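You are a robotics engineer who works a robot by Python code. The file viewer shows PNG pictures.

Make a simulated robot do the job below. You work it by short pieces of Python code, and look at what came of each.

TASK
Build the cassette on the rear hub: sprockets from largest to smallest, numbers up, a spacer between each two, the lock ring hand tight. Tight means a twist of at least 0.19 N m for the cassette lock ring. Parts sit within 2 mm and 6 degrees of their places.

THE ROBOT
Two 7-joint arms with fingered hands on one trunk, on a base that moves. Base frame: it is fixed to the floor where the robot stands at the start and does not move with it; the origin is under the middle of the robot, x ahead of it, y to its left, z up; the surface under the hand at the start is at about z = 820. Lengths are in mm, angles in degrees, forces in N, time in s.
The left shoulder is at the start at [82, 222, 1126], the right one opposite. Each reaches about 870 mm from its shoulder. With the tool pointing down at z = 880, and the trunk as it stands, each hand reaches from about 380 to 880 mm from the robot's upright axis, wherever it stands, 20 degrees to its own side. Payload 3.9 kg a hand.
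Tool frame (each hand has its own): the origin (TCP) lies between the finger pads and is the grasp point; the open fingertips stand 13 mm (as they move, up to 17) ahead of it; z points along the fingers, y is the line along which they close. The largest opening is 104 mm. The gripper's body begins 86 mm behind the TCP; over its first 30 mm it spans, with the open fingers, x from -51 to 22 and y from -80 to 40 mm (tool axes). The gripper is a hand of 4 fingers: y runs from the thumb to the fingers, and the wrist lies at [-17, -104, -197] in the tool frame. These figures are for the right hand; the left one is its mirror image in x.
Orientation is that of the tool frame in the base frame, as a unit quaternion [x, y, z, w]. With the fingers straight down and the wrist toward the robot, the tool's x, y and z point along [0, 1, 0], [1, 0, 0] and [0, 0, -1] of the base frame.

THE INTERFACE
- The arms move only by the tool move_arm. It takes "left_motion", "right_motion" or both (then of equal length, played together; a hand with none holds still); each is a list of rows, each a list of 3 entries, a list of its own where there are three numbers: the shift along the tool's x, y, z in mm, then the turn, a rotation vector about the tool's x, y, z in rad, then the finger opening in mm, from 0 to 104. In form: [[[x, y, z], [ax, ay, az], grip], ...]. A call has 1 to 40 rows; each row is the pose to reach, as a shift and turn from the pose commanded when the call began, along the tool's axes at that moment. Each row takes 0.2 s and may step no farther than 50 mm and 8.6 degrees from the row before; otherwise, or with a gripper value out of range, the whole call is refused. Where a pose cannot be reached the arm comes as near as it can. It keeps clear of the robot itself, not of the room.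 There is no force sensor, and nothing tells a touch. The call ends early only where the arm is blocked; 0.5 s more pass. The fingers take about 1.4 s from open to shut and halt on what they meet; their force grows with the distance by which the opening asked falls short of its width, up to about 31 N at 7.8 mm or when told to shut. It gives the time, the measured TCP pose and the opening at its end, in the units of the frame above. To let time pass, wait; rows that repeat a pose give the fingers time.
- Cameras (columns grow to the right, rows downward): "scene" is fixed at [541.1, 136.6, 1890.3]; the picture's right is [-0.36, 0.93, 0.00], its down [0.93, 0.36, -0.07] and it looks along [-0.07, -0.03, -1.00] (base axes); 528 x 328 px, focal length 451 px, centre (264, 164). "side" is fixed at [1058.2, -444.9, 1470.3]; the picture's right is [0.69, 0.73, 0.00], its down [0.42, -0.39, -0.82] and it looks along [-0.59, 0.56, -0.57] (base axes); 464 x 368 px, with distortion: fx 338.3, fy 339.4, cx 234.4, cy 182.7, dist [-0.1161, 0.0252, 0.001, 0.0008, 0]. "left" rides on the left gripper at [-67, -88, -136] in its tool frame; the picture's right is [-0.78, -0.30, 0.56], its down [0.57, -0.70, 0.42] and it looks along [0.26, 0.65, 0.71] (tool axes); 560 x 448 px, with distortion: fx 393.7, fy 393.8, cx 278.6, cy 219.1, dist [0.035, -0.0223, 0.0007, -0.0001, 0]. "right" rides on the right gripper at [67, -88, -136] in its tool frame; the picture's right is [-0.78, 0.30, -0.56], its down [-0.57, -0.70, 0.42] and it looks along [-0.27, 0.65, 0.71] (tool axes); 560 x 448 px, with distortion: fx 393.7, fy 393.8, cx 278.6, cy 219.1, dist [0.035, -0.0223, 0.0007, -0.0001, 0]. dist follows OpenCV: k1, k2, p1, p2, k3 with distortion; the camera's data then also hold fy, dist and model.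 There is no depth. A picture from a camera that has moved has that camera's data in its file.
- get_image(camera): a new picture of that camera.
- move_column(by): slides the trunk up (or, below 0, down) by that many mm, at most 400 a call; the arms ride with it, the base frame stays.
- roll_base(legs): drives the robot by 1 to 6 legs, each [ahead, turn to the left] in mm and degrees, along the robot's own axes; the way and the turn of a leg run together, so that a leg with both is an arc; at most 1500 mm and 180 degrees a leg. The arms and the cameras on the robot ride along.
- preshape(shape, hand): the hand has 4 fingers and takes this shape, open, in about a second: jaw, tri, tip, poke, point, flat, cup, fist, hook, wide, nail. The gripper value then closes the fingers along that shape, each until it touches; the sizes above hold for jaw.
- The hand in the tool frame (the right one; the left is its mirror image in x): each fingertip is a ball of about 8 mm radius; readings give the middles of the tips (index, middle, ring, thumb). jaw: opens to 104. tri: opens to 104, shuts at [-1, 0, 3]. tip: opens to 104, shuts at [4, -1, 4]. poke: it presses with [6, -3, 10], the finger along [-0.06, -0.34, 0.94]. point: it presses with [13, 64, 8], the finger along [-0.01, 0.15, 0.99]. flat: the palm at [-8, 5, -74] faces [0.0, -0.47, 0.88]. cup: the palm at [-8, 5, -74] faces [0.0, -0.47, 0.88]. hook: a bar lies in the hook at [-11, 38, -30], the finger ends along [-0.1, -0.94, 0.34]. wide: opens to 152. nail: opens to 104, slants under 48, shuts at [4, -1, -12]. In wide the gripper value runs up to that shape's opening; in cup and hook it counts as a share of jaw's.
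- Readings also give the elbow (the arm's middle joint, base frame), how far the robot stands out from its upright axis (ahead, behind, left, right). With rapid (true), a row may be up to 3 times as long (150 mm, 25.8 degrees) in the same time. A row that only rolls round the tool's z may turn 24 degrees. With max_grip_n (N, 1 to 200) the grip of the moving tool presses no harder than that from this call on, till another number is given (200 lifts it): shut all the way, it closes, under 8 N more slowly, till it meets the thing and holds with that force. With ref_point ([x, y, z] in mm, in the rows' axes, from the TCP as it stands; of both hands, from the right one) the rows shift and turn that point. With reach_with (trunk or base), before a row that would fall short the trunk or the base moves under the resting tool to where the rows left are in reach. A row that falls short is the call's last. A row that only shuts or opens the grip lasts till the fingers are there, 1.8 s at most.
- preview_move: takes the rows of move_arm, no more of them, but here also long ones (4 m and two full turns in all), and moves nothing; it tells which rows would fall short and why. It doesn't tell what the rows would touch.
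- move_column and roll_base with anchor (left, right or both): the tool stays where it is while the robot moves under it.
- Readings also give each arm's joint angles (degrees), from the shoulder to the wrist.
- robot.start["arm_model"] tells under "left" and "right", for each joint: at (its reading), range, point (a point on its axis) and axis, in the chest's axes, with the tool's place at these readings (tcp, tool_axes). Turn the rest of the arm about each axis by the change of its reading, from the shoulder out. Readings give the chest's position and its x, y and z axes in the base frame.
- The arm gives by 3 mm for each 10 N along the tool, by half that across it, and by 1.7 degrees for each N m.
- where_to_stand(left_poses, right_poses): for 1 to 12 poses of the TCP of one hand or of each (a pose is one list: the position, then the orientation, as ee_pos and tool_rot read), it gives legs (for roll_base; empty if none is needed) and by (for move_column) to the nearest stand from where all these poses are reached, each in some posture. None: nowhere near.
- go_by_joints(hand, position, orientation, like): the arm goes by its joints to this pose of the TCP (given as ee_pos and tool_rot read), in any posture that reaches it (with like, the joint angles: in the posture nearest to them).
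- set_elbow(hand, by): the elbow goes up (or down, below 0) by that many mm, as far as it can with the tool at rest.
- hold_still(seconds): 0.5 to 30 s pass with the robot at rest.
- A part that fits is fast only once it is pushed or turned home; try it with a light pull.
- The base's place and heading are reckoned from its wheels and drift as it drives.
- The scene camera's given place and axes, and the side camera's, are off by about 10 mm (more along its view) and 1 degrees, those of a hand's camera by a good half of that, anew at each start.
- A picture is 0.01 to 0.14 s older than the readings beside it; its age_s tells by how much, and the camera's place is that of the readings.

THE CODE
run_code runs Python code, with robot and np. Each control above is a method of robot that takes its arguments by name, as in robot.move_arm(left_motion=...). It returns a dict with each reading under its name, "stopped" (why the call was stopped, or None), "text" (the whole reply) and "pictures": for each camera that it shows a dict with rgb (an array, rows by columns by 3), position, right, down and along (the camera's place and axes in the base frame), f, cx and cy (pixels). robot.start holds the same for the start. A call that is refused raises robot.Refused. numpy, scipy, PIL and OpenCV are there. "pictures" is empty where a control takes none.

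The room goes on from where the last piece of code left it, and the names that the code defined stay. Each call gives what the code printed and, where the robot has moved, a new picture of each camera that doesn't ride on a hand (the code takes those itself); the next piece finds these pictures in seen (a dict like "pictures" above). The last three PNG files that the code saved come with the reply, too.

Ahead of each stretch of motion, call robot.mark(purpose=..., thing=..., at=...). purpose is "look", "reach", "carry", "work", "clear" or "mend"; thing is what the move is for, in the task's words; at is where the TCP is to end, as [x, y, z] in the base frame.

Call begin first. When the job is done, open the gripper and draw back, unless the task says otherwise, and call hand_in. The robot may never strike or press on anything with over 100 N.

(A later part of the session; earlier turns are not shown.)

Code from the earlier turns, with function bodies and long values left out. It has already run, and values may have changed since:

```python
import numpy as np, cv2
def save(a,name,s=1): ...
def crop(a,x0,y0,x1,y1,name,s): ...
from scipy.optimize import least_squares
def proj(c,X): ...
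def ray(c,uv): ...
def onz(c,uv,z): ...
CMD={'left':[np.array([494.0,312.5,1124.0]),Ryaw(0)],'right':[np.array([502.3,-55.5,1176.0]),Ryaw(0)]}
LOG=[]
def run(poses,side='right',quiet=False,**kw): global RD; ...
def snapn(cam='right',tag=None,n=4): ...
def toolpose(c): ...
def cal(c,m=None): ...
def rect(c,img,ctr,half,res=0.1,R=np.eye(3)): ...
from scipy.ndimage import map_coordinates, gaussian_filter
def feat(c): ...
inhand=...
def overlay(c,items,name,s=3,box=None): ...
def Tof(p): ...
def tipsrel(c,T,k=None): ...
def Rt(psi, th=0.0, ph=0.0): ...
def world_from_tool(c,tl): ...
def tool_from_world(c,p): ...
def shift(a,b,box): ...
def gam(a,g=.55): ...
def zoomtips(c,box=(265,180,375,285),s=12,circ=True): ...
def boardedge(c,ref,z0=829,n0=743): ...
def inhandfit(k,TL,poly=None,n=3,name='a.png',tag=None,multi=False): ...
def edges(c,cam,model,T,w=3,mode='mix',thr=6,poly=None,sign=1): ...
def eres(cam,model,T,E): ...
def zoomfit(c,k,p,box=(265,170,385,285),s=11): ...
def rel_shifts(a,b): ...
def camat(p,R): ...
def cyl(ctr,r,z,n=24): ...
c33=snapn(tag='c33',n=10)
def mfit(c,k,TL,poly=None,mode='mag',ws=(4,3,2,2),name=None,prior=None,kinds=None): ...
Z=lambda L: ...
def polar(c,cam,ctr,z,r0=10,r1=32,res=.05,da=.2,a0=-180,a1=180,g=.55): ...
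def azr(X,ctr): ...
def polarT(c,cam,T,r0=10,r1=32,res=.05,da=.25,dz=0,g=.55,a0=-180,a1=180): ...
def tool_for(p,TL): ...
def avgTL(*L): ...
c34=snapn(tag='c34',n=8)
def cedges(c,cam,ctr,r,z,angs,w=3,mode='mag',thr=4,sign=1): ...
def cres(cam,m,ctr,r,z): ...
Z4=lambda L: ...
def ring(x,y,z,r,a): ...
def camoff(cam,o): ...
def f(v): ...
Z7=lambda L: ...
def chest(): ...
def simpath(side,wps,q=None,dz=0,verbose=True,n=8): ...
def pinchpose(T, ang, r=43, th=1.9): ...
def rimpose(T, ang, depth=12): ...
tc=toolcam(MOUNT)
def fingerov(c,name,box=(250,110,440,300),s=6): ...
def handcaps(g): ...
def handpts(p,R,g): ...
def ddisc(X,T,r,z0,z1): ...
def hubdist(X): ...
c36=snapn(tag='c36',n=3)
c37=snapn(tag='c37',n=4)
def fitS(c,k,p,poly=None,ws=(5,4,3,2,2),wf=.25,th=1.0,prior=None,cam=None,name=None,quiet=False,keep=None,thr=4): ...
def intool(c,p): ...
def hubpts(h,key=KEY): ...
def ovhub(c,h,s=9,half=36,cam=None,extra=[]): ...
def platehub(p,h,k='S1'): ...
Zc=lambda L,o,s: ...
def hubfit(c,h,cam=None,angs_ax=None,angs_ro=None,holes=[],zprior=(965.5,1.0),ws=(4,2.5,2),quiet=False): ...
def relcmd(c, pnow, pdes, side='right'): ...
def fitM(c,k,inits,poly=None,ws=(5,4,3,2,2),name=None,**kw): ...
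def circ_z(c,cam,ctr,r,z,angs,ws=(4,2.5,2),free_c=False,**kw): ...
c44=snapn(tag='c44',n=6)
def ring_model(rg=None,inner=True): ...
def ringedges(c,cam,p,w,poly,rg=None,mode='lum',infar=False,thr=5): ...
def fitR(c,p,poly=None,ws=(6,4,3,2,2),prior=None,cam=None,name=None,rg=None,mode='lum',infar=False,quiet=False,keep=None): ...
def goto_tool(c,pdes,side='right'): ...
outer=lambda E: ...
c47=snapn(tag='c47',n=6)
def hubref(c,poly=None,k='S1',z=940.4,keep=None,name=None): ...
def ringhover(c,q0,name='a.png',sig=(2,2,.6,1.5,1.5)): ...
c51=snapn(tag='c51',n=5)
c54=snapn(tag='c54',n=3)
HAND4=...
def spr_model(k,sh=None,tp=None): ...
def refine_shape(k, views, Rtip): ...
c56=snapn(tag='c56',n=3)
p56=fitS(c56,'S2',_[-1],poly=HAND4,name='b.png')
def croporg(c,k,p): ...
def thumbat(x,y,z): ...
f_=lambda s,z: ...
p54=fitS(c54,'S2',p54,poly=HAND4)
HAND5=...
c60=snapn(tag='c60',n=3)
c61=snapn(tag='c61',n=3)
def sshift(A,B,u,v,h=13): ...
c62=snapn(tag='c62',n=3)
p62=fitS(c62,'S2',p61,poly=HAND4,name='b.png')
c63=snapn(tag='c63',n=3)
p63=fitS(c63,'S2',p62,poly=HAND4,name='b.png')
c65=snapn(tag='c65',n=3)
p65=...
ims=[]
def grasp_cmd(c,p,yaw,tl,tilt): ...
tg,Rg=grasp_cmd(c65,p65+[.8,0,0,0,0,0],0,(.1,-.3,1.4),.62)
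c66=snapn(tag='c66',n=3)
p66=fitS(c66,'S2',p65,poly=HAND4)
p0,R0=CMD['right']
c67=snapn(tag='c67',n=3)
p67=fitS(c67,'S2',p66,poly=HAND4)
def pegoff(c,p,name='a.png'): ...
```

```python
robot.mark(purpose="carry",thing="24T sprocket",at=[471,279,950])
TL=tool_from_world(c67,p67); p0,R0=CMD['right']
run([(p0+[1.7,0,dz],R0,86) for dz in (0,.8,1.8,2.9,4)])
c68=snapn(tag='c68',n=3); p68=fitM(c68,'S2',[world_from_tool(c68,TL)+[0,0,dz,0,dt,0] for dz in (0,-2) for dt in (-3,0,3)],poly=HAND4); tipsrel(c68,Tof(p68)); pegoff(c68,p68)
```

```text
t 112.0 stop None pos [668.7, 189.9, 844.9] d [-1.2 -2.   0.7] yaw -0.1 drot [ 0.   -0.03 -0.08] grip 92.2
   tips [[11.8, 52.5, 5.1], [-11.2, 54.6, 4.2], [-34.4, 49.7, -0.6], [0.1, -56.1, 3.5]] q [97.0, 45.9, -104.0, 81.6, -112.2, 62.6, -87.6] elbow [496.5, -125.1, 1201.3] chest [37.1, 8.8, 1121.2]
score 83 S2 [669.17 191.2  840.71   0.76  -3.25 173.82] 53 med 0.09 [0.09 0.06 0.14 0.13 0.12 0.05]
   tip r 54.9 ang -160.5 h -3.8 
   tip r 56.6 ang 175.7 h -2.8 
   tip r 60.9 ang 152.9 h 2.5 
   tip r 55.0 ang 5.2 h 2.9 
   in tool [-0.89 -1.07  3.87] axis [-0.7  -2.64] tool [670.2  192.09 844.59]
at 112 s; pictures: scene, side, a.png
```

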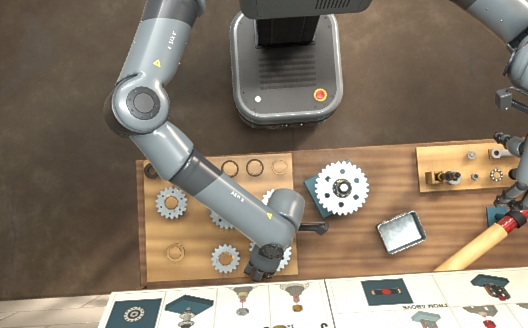

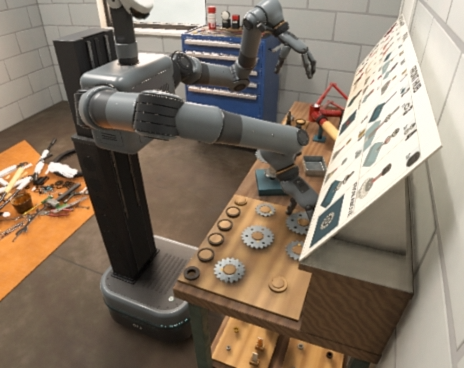

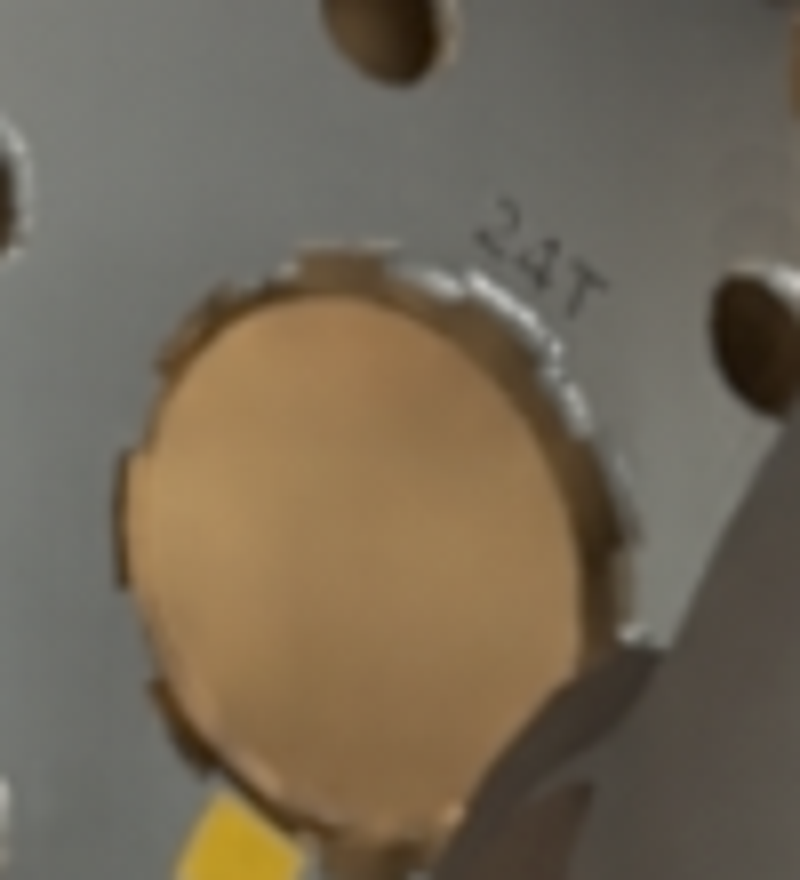

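```python
def pegfit(c,p,zpeg,r=14.4,show=False,c0=None):
    cam=cal(c); v=cam['position'][:2]-p[:2]; azc=np.degrees(np.arctan2(v[1],v[0])); best=None
    a=np.radians(np.arange(0,360,6)); F=feat(c).mean(2)
    G=np.arange(-3.5,3.6,.15)
    for dx in G:
        for dy in G:
            ctr=np.array([p[0]+dx,p[1]+dy]); u=np.c_[np.cos(a),np.sin(a)]
            def smp(rr): uv=proj(cam,np.c_[ctr+u*rr,np.full(len(a),zpeg)]); return map_coordinates(F,[uv[:,1],uv[:,0]],order=1),uv
            (i,uv),(o,_)=smp(r-.7),smp(r+.6); m=~inhand(uv,HAND4) if best is None else m
            sc_=np.clip(i-o,-25,25)[m].mean()
            if best is None or sc_>best[0]: best=(sc_,dx,dy)
    return np.array(best[1:])
ims=[]
for nm,c,p in (('54',c54,p54),('56',c56,p56),('62',c62,p62),('63',c63,p63),('65',c65,p65),('67',c67,p67),('68',c68,p68)):
    zl=p[2]-(1.3 if nm=='68' else .3 if nm=='56' else 0)
    d=pegfit(c,p,zl+1.0); print(nm,'peg - plate',d.round(2))
    im=rect(cal(c),gam(c['rgb'],.8),[p[0],p[1],zl+1],21,.12); n=im.shape[0]
    cv2.circle(im,(int(n/2+d[0]/.12),int(n/2-d[1]/.12)),int(14.4/.12),(255,0,0),1); ims.append(im)
save(np.vstack([np.hstack(ims[:4]),np.hstack(ims[4:]+[ims[0]*0])]),'a.png')
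```

```text
54 peg - plate [-1.55 -1.1 ]
56 peg - plate [-1.1 -1.1]
62 peg - plate [-1.85  0.4 ]
63 peg - plate [-1.85  0.85]
65 peg - plate [0.85 0.4 ]
67 peg - plate [0.85 1.  ]
68 peg - plate [-0.8  1.3]
at 112 s; pictures: a.png
```

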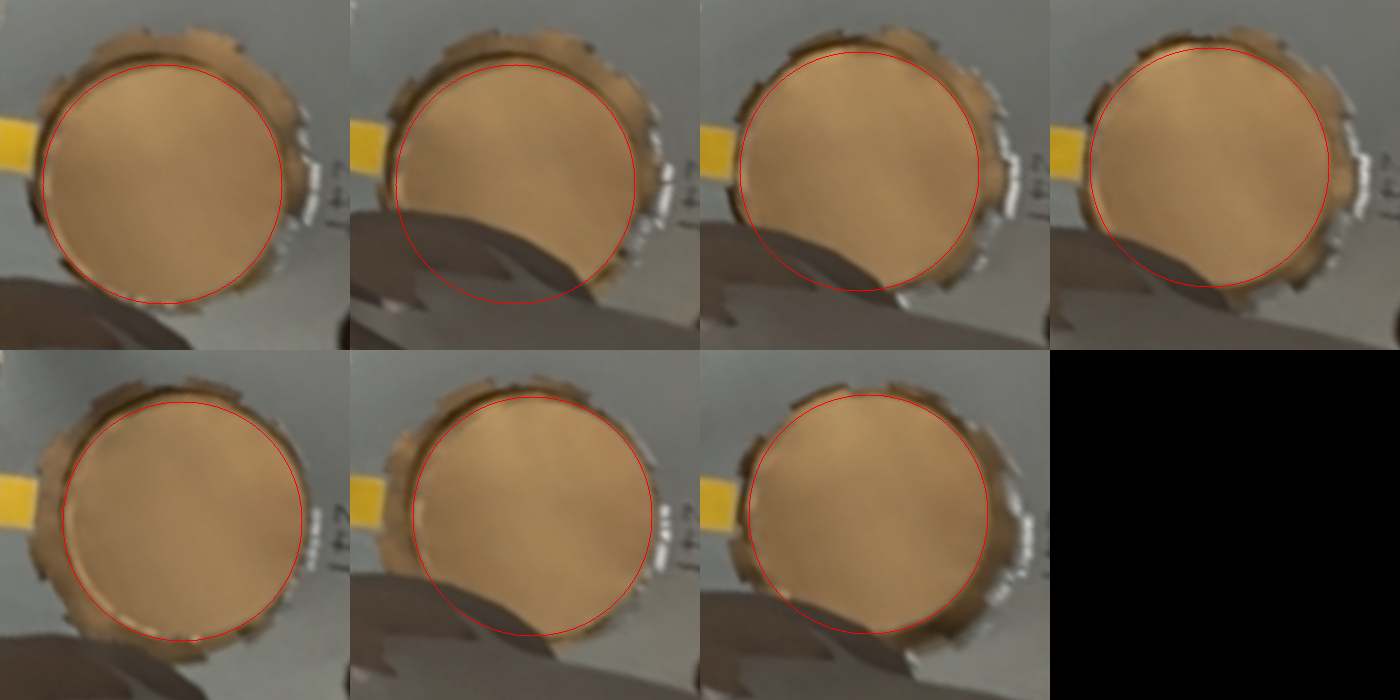

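```python
robot.mark(purpose="mend",thing="24T sprocket",at=[668,192,841])
lev=p68.copy(); lev[2]-=1.3; lev[3:5]=0; lev[:2]+=[-.2,.7]
tg,Rg=grasp_cmd(c68,lev,0,(-.3,-.6,.8),1.2); p0,R0=CMD['right']; print(p0,tg)
run([(p0*.5+tg*.5,Rt(0,.6),86),(tg+[0,0,.6],Rt(0,.8),86)],quiet=True)
run([(tg+[0,0,.6],Rt(0,.8),104),(tg,Rg,104),(tg,Rg,104)],max_grip_n=12)
c69=snapn(tag='c69',n=3); p69=fitM(c69,'S2',[lev+[dx,0,0,0,0,0] for dx in (-1.5,0,1.5)],poly=HAND4); tipsrel(c69,Tof(p69)); print(pegfit(c69,p69,p69[2]+.4))
```

```text
[669.91431348 191.860506   844.16948789] [669.2657769  191.97130986 839.79490526]
t 114.4 stop None pos [668.2, 190.7, 840.7] d [-1.1 -1.3  0.9] yaw -0.0 drot [0.08 0.15 0.  ] grip 105.4
   tips [[11.2, 58.7, 2.8], [-10.9, 59.5, 4.2], [-34.7, 59.5, 1.4], [0.3, -61.0, 1.1]] q [96.7, 45.7, -104.3, 82.0, -113.2, 62.4, -86.5] elbow [495.6, -121.0, 1199.5] chest [37.1, 8.8, 1121.1]
score 83 S2 [666.9  190.69 839.9   -0.05   0.08 174.55] 53 med 0.11 [0.09 0.06 0.15 0.12 0.11 0.05]
   tip r 61.3 ang -164.0 h -0.8 
   tip r 62.1 ang 175.4 h -2.3 
   tip r 70.2 ang 155.9 h 0.4 
   tip r 59.5 ang 5.3 h -1.5 
   in tool [ 0.06 -1.53  0.75] axis [0.21 1.14] tool [668.42 190.63 840.67]
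[0.4  0.85]
at 114 s; pictures: scene, side
```

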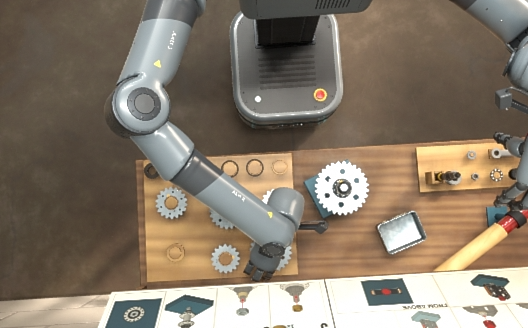

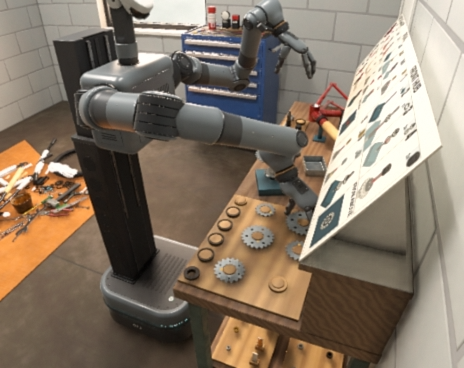

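```python
p0,R0=CMD['right']
run([(p0,R0,86)]*3,max_grip_n=12)
c70=snapn(tag='c70',n=3); p70=fitM(c70,'S2',[p69+[0,0,dz,0,dt,0] for dz in (0,1) for dt in (-2,0,2)],poly=HAND4,name='b.png'); tipsrel(c70,Tof(p70)); print(pegfit(c70,p70,p69[2]+.4+toolpose(c70)[0][2]-toolpose(c69)[0][2]))
```

```text
t 115.8 stop None pos [668.1, 189.9, 841.2] d [-1.2 -2.1  1.4] yaw -0.0 drot [0.16 0.23 0.  ] grip 89.6
   tips [[12.0, 51.0, 4.3], [-11.9, 52.9, 3.9], [-33.9, 45.3, 0.9], [0.0, -56.7, 1.2]] q [96.7, 45.7, -104.2, 81.9, -113.1, 62.4, -86.7] elbow [495.6, -121.0, 1199.5] chest [37.1, 8.9, 1121.1]
score 79 S2 [668.1  189.88 839.86   0.2   -0.99 174.87] 49 med 0.10 [0.11 0.07 0.18 0.12 0.13 0.05]
   tip r 54.2 ang -160.9 h -2.9 
   tip r 55.5 ang 173.9 h -2.5 
   tip r 57.2 ang 150.1 h 0.5 
   tip r 55.2 ang 3.9 h 0.2 
   in tool [-1.15 -1.55  1.39] axis [-0.04  0.01] tool [669.63 191.02 841.28]
[-0.35  1.9 ]
at 116 s; pictures: scene, side, b.png
```

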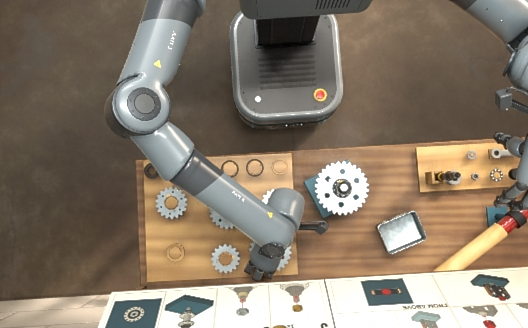

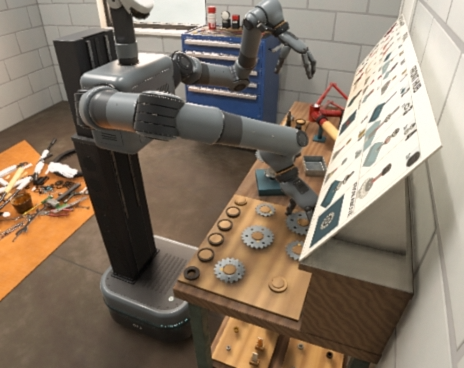

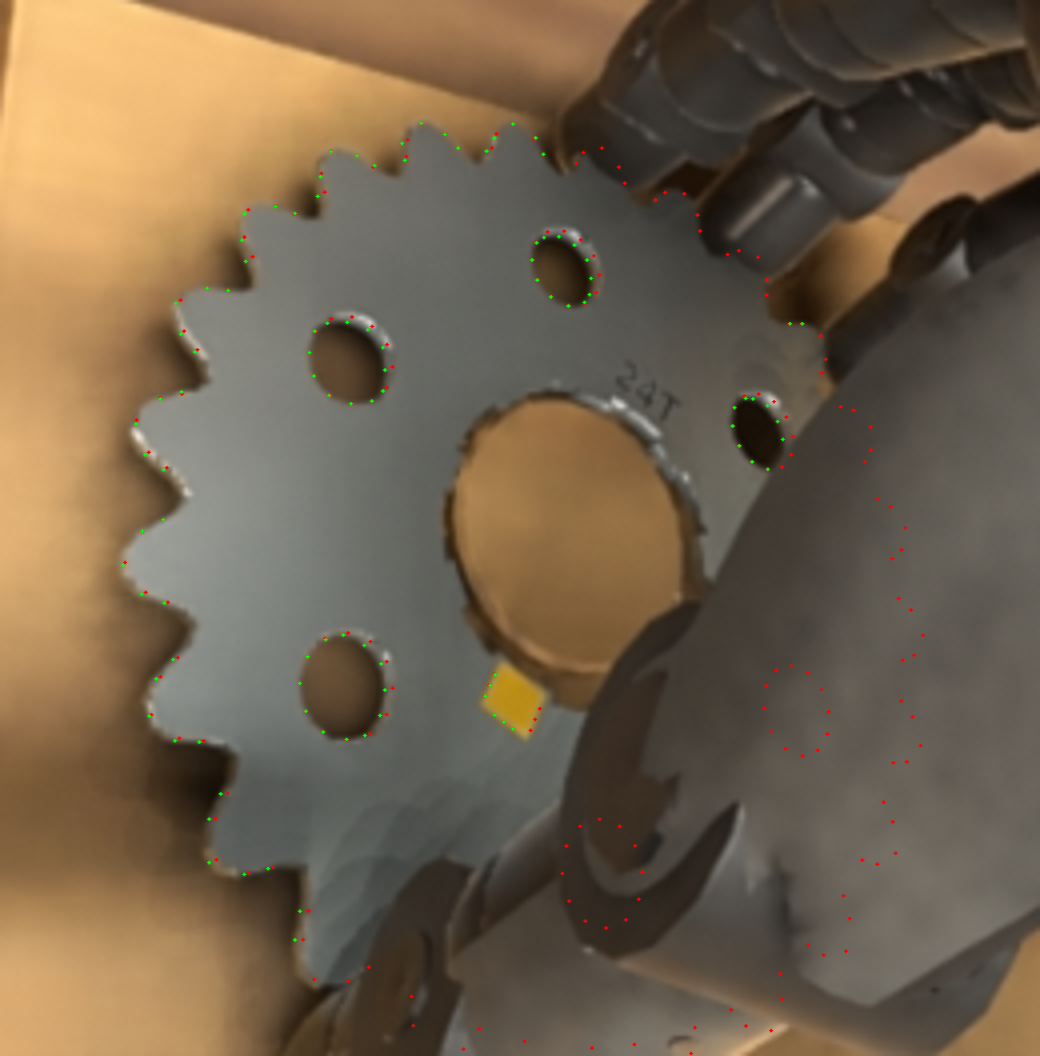

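```python
ims=[]
sel=[c36,c37,c33,c34,c70,c63,c60,c44,c47]
for c in sel:
    x=np.array(c['rd']['right_fingertips'][3]); it=[]
    for sl,col in ((0,(255,0,0)),(15,(0,255,0)),(30,(0,200,255)),(-15,(255,255,0))):
        d=np.arange(0,41,5.); it.append((proj(tc,x+np.c_[0*d,d*np.sin(np.radians(sl)),-d*np.cos(np.radians(sl))]),col))
    cc=dict(c); cc['rgb']=np.pad(gam(c['rgb'],.5),((0,42),(0,0),(0,0))); im=overlay(cc,it,None,3,(180,340,340,490)); cv2.putText(im,'%.0f'%x[1],(3,20),0,.7,(255,0,0),2); ims.append(im)
save(np.vstack([np.hstack(ims[i:i+3]) for i in (0,3,6)]),'a.png')
```

```text
at 116 s; pictures: a.png
```

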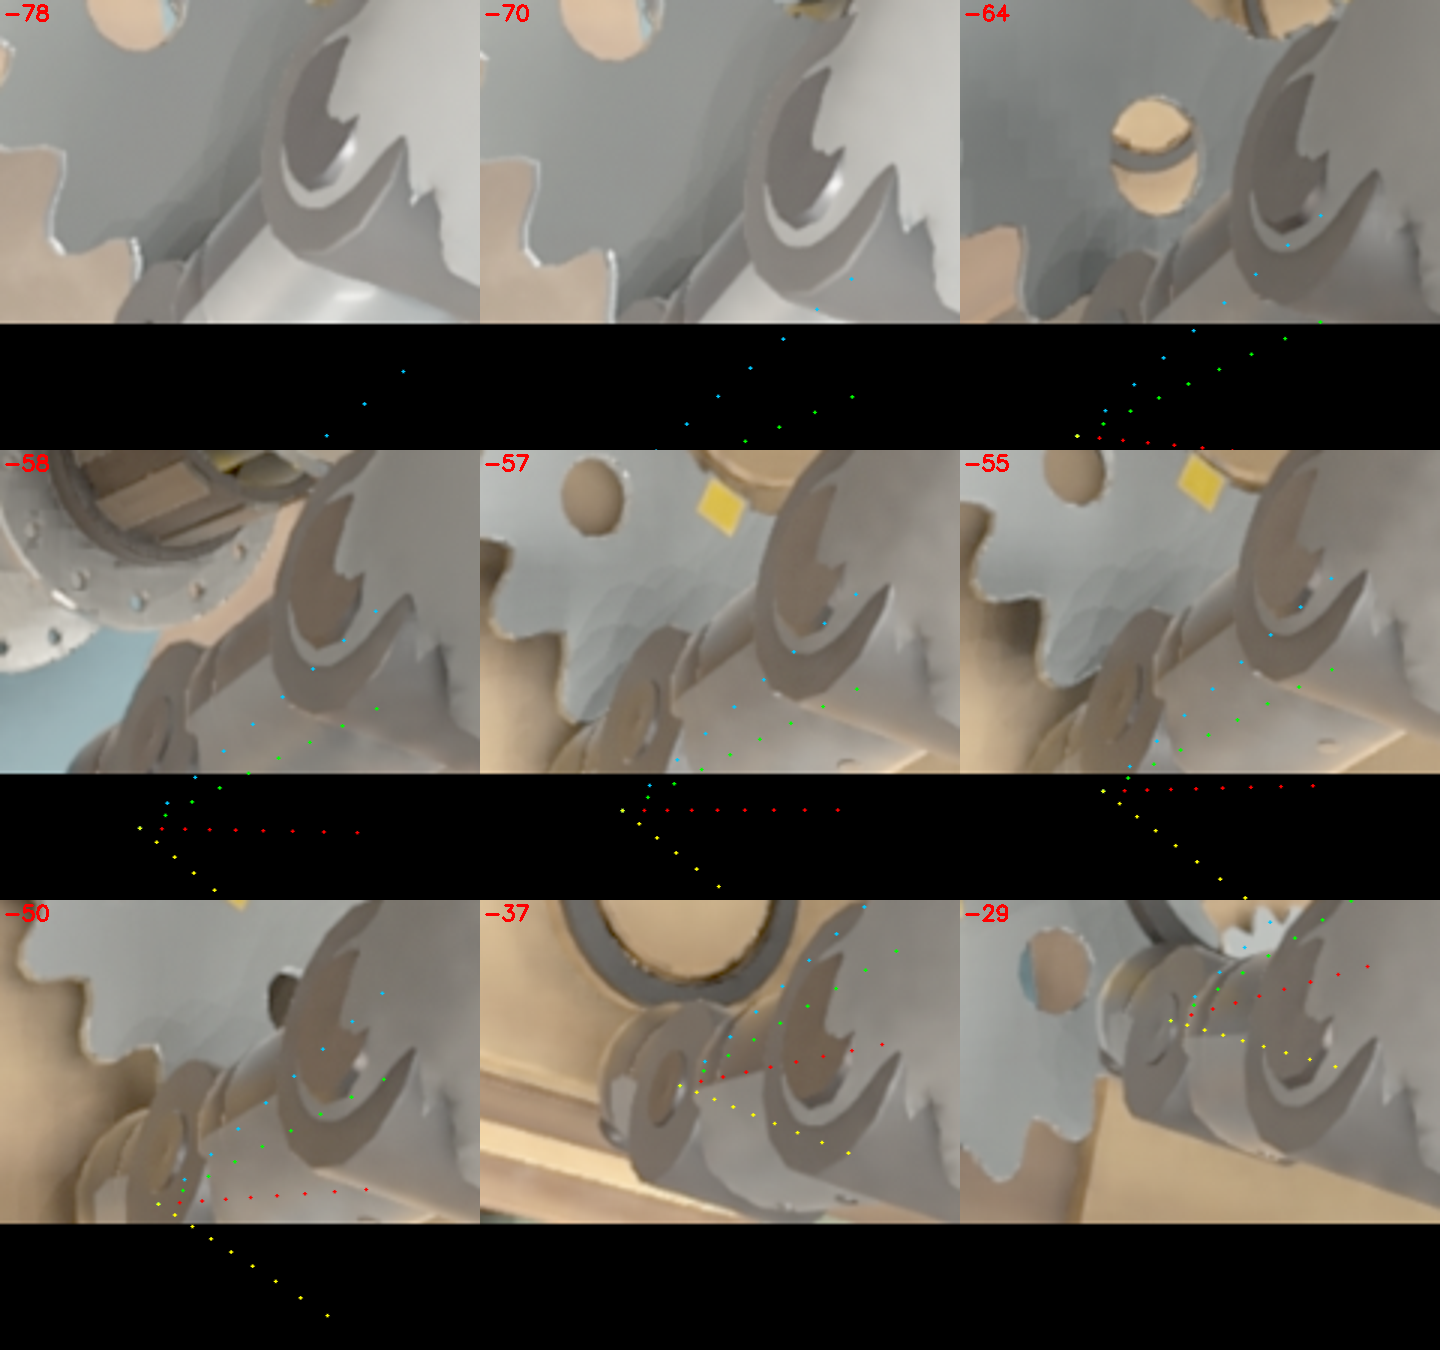

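```python
def onx(uv,x):
    v=ray(tc,uv)[0]; return tc['position']+v*(x-tc['position'][0])/v[0]
for c,uv in ((c33,(236,453)),(c34,(229.5,432.2)),(c70,(232.8,427.8)),(c63,(233.5,422.8)),(c60,(235.2,421.2)),(c44,(241.8,400.2)),(c47,(246.2,379.5))):
    t=np.array(c['rd']['right_fingertips'][3]); o=[]
    for x in (8,10,12):
        J=onx(uv,x); d=J-t; o.append('x%d: len %.0f slant %.0f'%(x,np.hypot(d[1],d[2]),np.degrees(np.arctan2(d[1],-d[2]))))
    print(t,o)
```

```text
[  0.6 -64.2  -0.1] ['x8: len 20 slant 18', 'x10: len 23 slant 14', 'x12: len 27 slant 10']
[ -0.2 -58.4   0.8] ['x8: len 13 slant 31', 'x10: len 16 slant 20', 'x12: len 20 slant 13']
[  0.  -56.7   1.2] ['x8: len 14 slant 26', 'x10: len 17 slant 17', 'x12: len 21 slant 11']
[ -0.3 -54.6   3.2] ['x8: len 15 slant 22', 'x10: len 18 slant 14', 'x12: len 22 slant 9']
[ -0.7 -50.5   3.4] ['x8: len 15 slant 7', 'x10: len 19 slant 3', 'x12: len 23 slant -1']
[ -0.6 -36.9   2.9] ['x8: len 15 slant -20', 'x10: len 19 slant -19', 'x12: len 23 slant -19']
[  0.9 -29.3   3. ] ['x8: len 13 slant -23', 'x10: len 17 slant -23', 'x12: len 22 slant -22']
at 116 s; pictures: none, as the robot has not moved
```

```python
p0,R0=CMD['right']
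run([(p0,R0,118)],quiet=True,max_grip_n=30)
lev=p70.copy(); lev[2]=p69[2]+toolpose(c70)[0][2]-toolpose(c69)[0][2]-.6; lev[3:5]=0
Rg=Rt(0,-.2,1.5); tg=goto_tool(c69,np.array([p69[0]+.3,p69[1]-.2,p69[2]])-Rg@np.array([.3,6.3,1.0])); print(p0,tg)
run([(p0*.4+tg*.6+[0,0,.5],Rt(0,.3,1),118),(tg,Rg,118),(tg,Rg,118)])
c71=snapn(tag='c71',n=3); p71=fitM(c71,'S2',[p69+[dx,dy,0,0,0,0] for dx in (-1,1) for dy in (-1,0)],poly=HAND4); tipsrel(c71,Tof(p71)); print(pegfit(c71,p71,p71[2]+.4))
```

```text
[669.2657769  191.97130986 839.79490526] [661.75656929 191.56016406 840.05114256]
t 118.3 stop None pos [660.1, 189.4, 840.7] d [-1.7 -2.2  0.6] yaw -0.0 drot [-0.12  0.12 -0.  ] grip 119.5
   tips [[13.3, 64.4, -0.9], [-11.7, 67.6, -0.1], [-34.8, 66.1, -2.6], [-0.6, -66.7, -2.7]] q [96.9, 45.1, -104.1, 81.7, -111.5, 64.0, -88.0] elbow [499.1, -118.4, 1198.5] chest [37.1, 8.9, 1121.1]
score 75 S2 [667.7  189.89 840.34   0.02  -0.01 174.84] 48 med 0.10 [0.11 0.07 0.16 0.12 0.12 0.06]
   tip r 59.7 ang -161.8 h 0.8 
   tip r 62.5 ang 174.5 h 0.7 
   tip r 69.2 ang 155.1 h 3.8 
   tip r 72.9 ang 5.4 h 3.4 
   in tool [-0.13  6.22  0.48] axis [-1.51 -0.18] tool [661.48 190.03 840.84]
[0.4 1.6]
at 118 s; pictures: scene, side
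```

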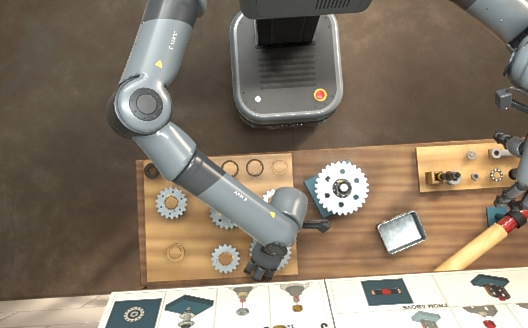

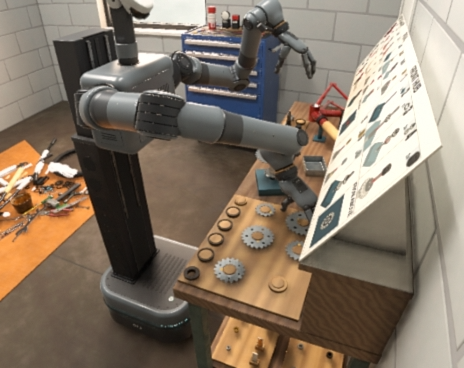

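```python
p0,R0=CMD['right']; p1=p0+[0,0,.4]
run([(p1,R0,118),(p1,R0,78),(p1,R0,78),(p1,R0,78)],max_grip_n=6)
c72=snapn(tag='c72',n=3); p72=fitM(c72,'S2',[p71+[dx,0,dz,0,dt,0] for dx,dz,dt in ((0,0,0),(-1.5,0,0),(0,1,-2),(0,1,2))],poly=HAND4,name='b.png'); tipsrel(c72,Tof(p72)); print(pegfit(c72,p72,p72[2]+.4))
```

```text
t 120.8 stop None pos [659.8, 190.4, 840.7] d [-2.  -1.2  0.2] yaw -0.2 drot [-0.04 -0.12 -0.16] grip 111.6
   tips [[10.7, 49.8, 4.1], [-10.9, 51.5, 3.3], [-33.8, 45.7, 0.2], [0.5, -60.0, 0.5]] q [97.0, 45.1, -104.1, 81.9, -111.5, 64.1, -87.9] elbow [495.7, -118.7, 1199.6] chest [36.9, 8.7, 1121.1]
score 17 S2 [662.77 190.93 842.37   3.08   2.24 174.25] 16 med 0.17 [0.34 0.32 0.56 0.34 0.38 0.22]
   tip r 48.2 ang -163.8 h -4.5 
   tip r 50.6 ang 171.2 h -2.0 
   tip r 55.6 ang 146.4 h 2.7 
   tip r 62.5 ang 6.8 h -4.2 
   in tool [ 1.48  2.62 -1.47] axis [-4.53  2.1 ] tool [660.15 189.41 840.94]
[-3.5   0.85]
at 121 s; pictures: scene, side, b.png
```

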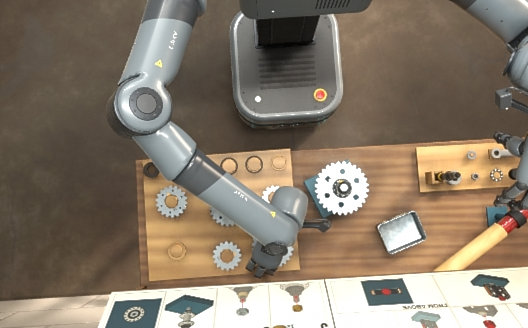

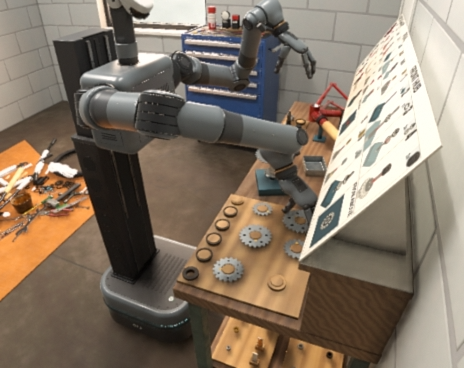

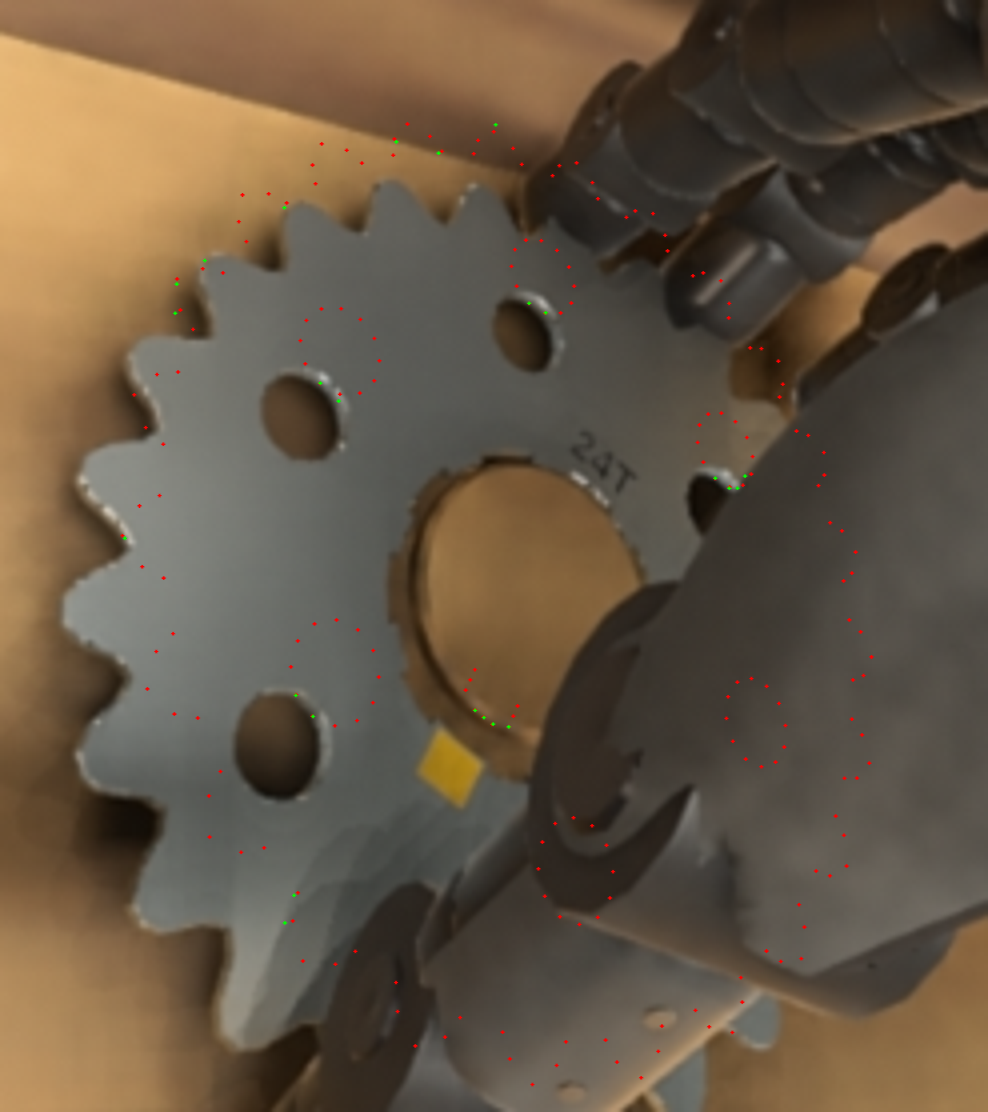

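```python
p72=fitM(c72,'S2',[p71+[dx,dy,0,0,dt,0] for dx in (-10,-12) for dy in (0,1.5) for dt in (0,-2)],poly=HAND4); tipsrel(c72,Tof(p72)); print(pegfit(c72,p72,p72[2]+.4))
ims=[]
for c in [LOG[0],c61,c65,c72,c51,c54]:
    x=np.array(c['rd']['right_fingertips'][3]); it=[]
    for sl,col in ((0,(255,0,0)),(15,(0,255,0)),(30,(0,200,255)),(-15,(255,255,0))):
        d=np.arange(0,41,5.); it.append((proj(tc,x+np.c_[0*d,d*np.sin(np.radians(sl)),-d*np.cos(np.radians(sl))]),col))
    cc=dict(c); cc['rgb']=np.pad(gam(c['rgb'],.5),((0,42),(0,0),(0,0))); im=overlay(cc,it,None,3,(180,340,340,490)); cv2.putText(im,'%s %s'%(c['rd']['right_shape'],x),(3,20),0,.6,(255,0,0),2); ims.append(im)
save(np.vstack([np.hstack(ims[i:i+3]) for i in (0,3)]),'a.png')
```

```text
score 82 S2 [656.01 189.99 839.26   0.01  -0.58 172.51] 55 med 0.14 [0.09 0.06 0.14 0.11 0.11 0.05]
   tip r 54.8 ang -162.0 h -3.3 
   tip r 56.8 ang 175.7 h -2.0 
   tip r 60.6 ang 152.9 h 1.7 
   tip r 55.8 ang 7.6 h 1.9 
   in tool [ 0.62 -4.14  1.68] axis [-1.46 -0.71] tool [660.15 189.41 840.94]
[ 1.3  -0.35]
at 121 s; pictures: a.png
```

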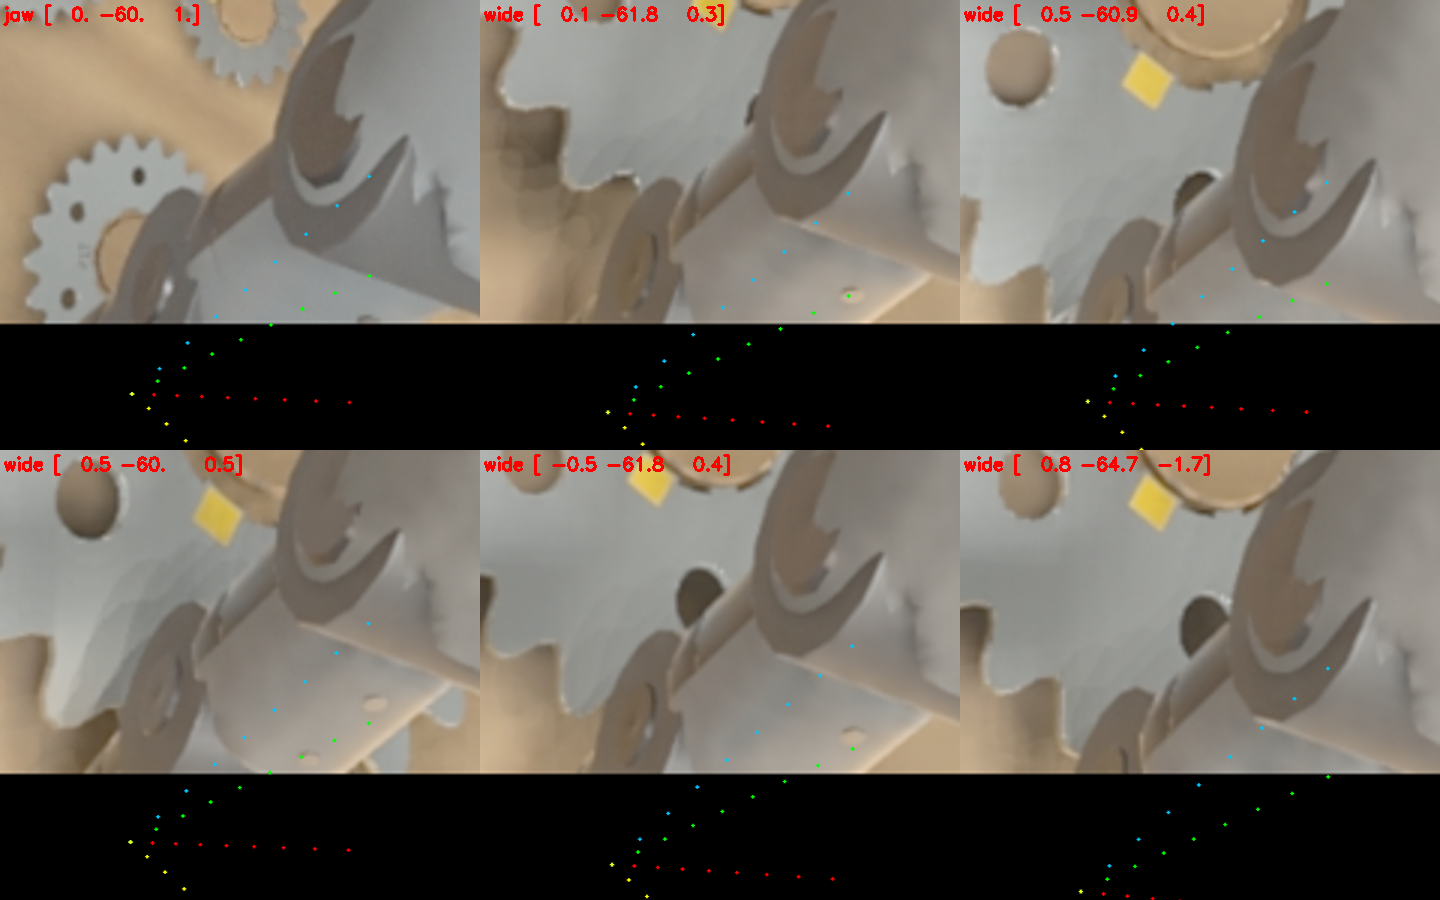

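```python
p0,R0=CMD['right']
run([(p0,R0,108)],quiet=True,max_grip_n=30)
lev=p72.copy(); lev[2]-=.25; lev[3:5]=0
tg,Rg=grasp_cmd(c72,lev,0,(.3,1.0,1.05),.8); print(p0,tg)
run([(p0*.4+tg*.6+[0,0,.6],Rt(0,.4,.5),108),(tg,Rg,108),(tg,Rg,108)])
c73=snapn(tag='c73',n=3); p73=fitM(c73,'S2',[lev+[dx,0,0,0,0,0] for dx in (-1,1)],poly=HAND4); tipsrel(c73,Tof(p73)); print(pegfit(c73,p73,p73[2]+.4))
def thumbpic(c,name='a.png'):
    x=np.array(c['rd']['right_fingertips'][3]); it=[]
    for sl,col in ((0,(255,0,0)),(15,(0,255,0)),(30,(0,200,255)),(-15,(255,255,0))):
        d=np.arange(0,41,5.); it.append((proj(tc,x+np.c_[0*d,d*np.sin(np.radians(sl)),-d*np.cos(np.radians(sl))]),col))
    cc=dict(c); cc['rgb']=np.pad(gam(c['rgb'],.5),((0,42),(0,0),(0,0))); return overlay(cc,it,name,3,(180,340,340,490))
thumbpic(c73);
```

```text
[661.75656929 191.56016406 840.45114256] [656.60152719 191.8339194  839.54947396]
t 122.5 stop None pos [653.5, 189.7, 840.7] d [-3.1 -2.1  1.2] yaw 0.0 drot [-0.08  0.07 -0.  ] grip 108.5
   tips [[11.5, 61.0, 2.1], [-11.0, 62.2, 3.1], [-34.7, 62.1, 0.0], [0.4, -62.4, 0.1]] q [97.2, 46.1, -104.3, 84.5, -113.4, 63.4, -84.8] elbow [497.2, -121.5, 1204.0] chest [37.9, 9.3, 1120.5]
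score 19 S2 [666.98 184.24 823.31   0.14 -17.13 174.9 ] 21 med 0.22 [0.26 0.13 0.45 0.74 0.42 0.24]
   tip r 54.7 ang -156.1 h -0.1 
   tip r 52.9 ang 179.8 h -1.4 
   tip r 60.7 ang 157.0 h 1.7 
   tip r 66.3 ang -0.5 h 36.7 
   in tool [-6.07 11.27 16.67] axis [ -0.12 -16.18] tool [655.5  190.29 839.84]
[-1.55 -1.55]
at 122 s; pictures: scene, side, a.png
```

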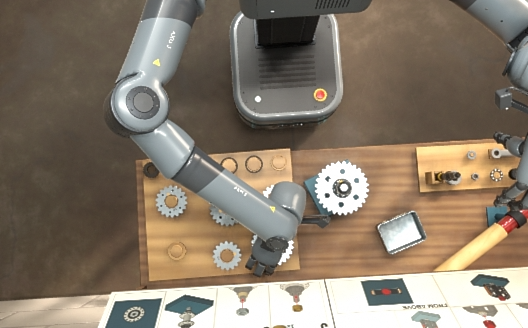

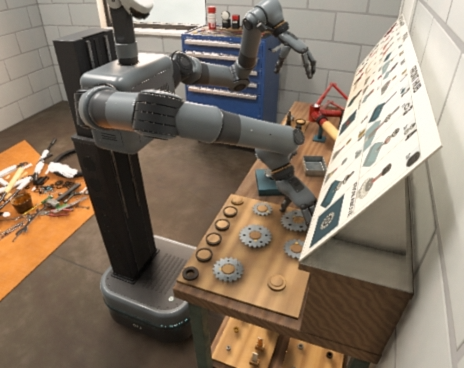

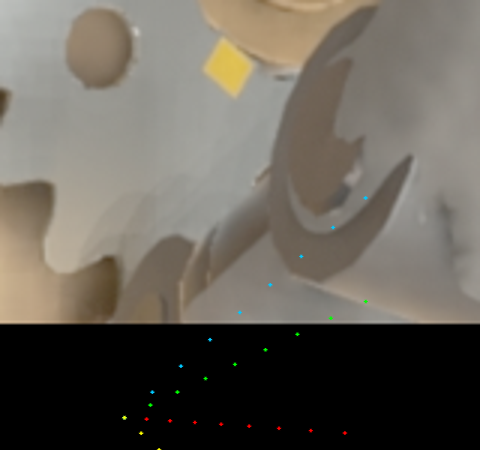

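```python
save(gam(c73['rgb'],.75),'a.png',2)
p73=fitM(c73,'S2',[np.array([x,190,z,0,ty,173]) for x,z,ty in ((648,840,-11),(650,841,-8),(646,839,-11),(653,841,-5))],poly=HAND4,ws=(7,5,4,3,2,2),name='b.png'); tipsrel(c73,Tof(p73))
```

```text
score 73 S2 [651.75 188.94 840.32   1.77  -7.95 171.41] 45 med 0.10 [0.09 0.06 0.13 0.15 0.15 0.07]
   tip r 65.1 ang -160.1 h -11.1 
   tip r 65.7 ang -180.0 h -11.6 
   tip r 73.4 ang 161.5 h -7.8 
   tip r 58.3 ang 6.9 h 6.7 
   in tool [-1.35 -3.74 -0.53] axis [-1.76 -7.2 ] tool [655.5  190.29 839.84]
at 122 s; pictures: a.png, b.png
```

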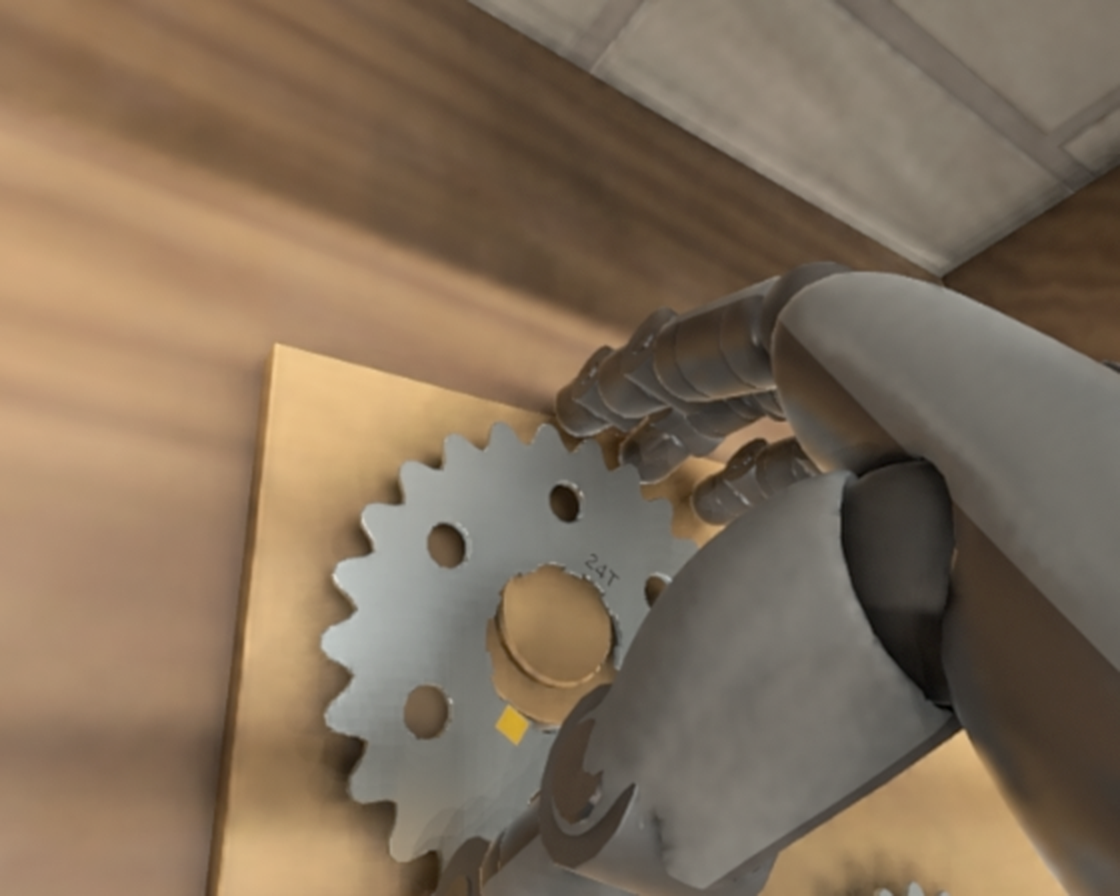

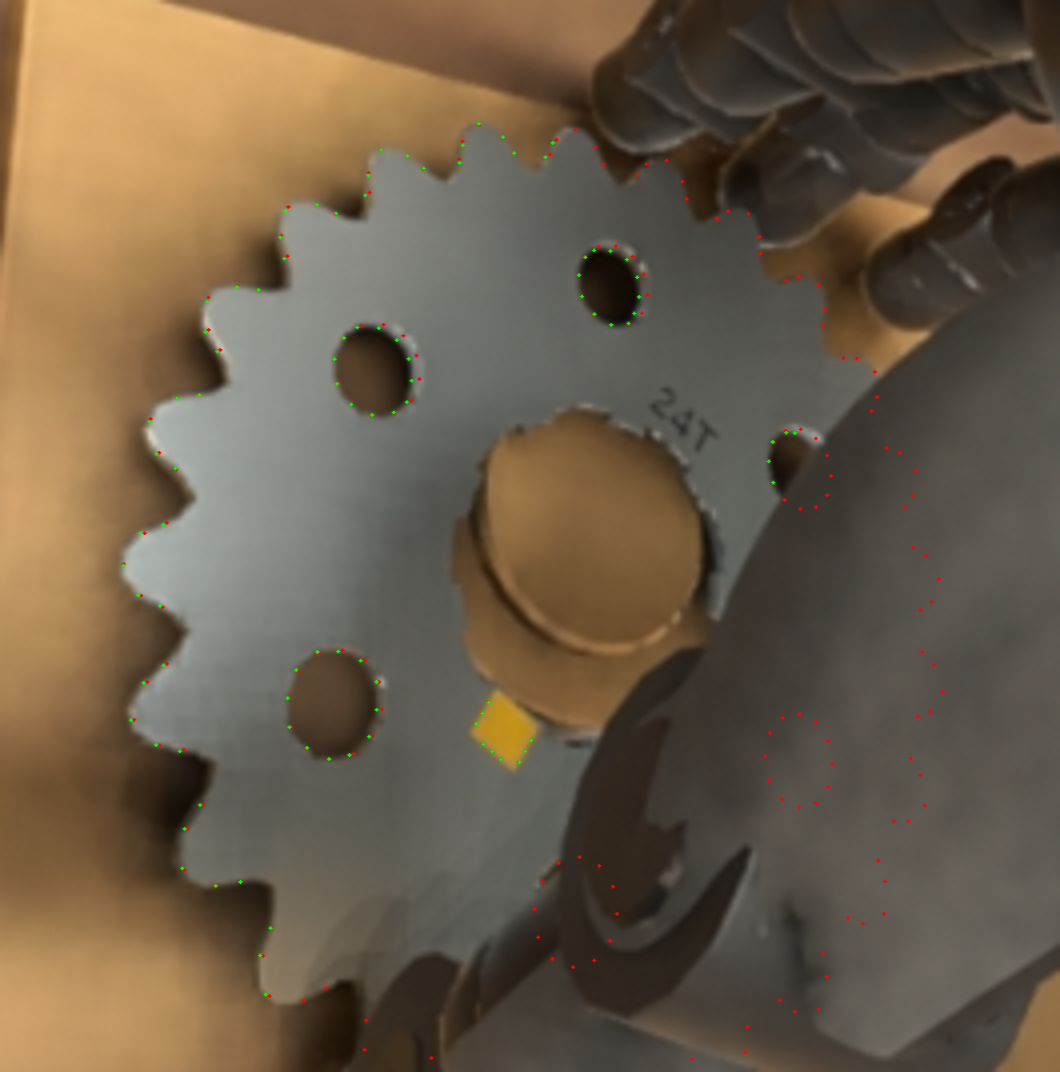

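```python
o0=croporg(c73,'S2',p73); cm=cal(c73)
X=onz(cm,Zc([(487,480),(487,540),(520,605),(570,643),(620,650),(680,620)],o0,4),840.3); s=least_squares(lambda v:np.linalg.norm(X[:,:2]-v,axis=1)-14.2,[657,190]); print(s.x,s.fun.round(2),s.x-p73[:2]); pegxy=s.x
ud=np.r_[s.x-p73[:2],0]; e_=np.linalg.norm(ud); ud/=e_; ya=np.degrees(np.arctan2(ud[1],ud[0])); print(e_,ya)
ya=float(np.clip(ya,0,12)); Rp=Rt(ya,7.0); th=np.array([0,-50,3.2]); uy=np.array([np.cos(np.radians(ya)),np.sin(np.radians(ya)),0])
A=goto_tool(c73,np.r_[p73[:2],840.3]-59*uy-Rp@th); p0,R0=CMD['right']; print(A)
P=[(p0+[0,0,9],R0,108),(p0+[-2,0,19],Rt(ya*.5,4),108),(A+[5,0,14],Rt(ya*.9,6.5),92),(A+[0,0,12],Rp,82),(A+[0,0,9],Rp,82),(A+[0,0,4],Rp,82),(A+[0,0,0.5],Rp,82),(A,Rp,82)]
run(P)
c74=snapn(tag='c74',n=3); p74=fitM(c74,'S2',[np.r_[p73[:2],z,0,ty,171.5] for z,ty in ((842.5,0),(842,-3),(841,-6),(843,3))],poly=HAND5,name='b.png',ws=(7,5,4,3,2,2)); tipsrel(c74,Tof(p74))
```

```text
[657.19385247 190.93541526] [-0.29  0.25  0.19 -0.05 -0.33  0.17] [5.44081733 1.9968773 ]
5.795689104778581 20.15404018320765
[643.30670547 188.45172915 849.28074993]
t 124.2 stop None pos [640.8, 186.8, 849.3] d [-2.5 -1.7  0. ] yaw 11.9 drot [-0.15 -0.11 -0.14] grip 83.7
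   tips [[10.4, 48.0, 4.1], [-11.3, 49.4, 3.6], [-33.9, 48.7, -0.2], [-0.1, -50.6, 3.8]] q [99.6, 50.7, -106.1, 95.4, -123.9, 58.8, -83.7] elbow [492.3, -145.9, 1219.0] chest [37.9, 9.3, 1120.5]
score 68 S2 [651.16 188.88 842.18   1.1   -3.05 171.41] 41 med 0.08 [0.15 0.05 0.16 0.12 0.14 0.08]
   tip r 41.2 ang -143.6 h 7.8 
   tip r 42.3 ang -173.7 h 8.6 
   tip r 51.9 ang 161.1 h 12.6 
   tip r 58.7 ang 19.9 h 1.5 
   in tool [-0.76  7.9   9.3 ] axis [-0.65  3.86] tool [642.2  187.79 850.43]
at 124 s; pictures: scene, side, b.png
```

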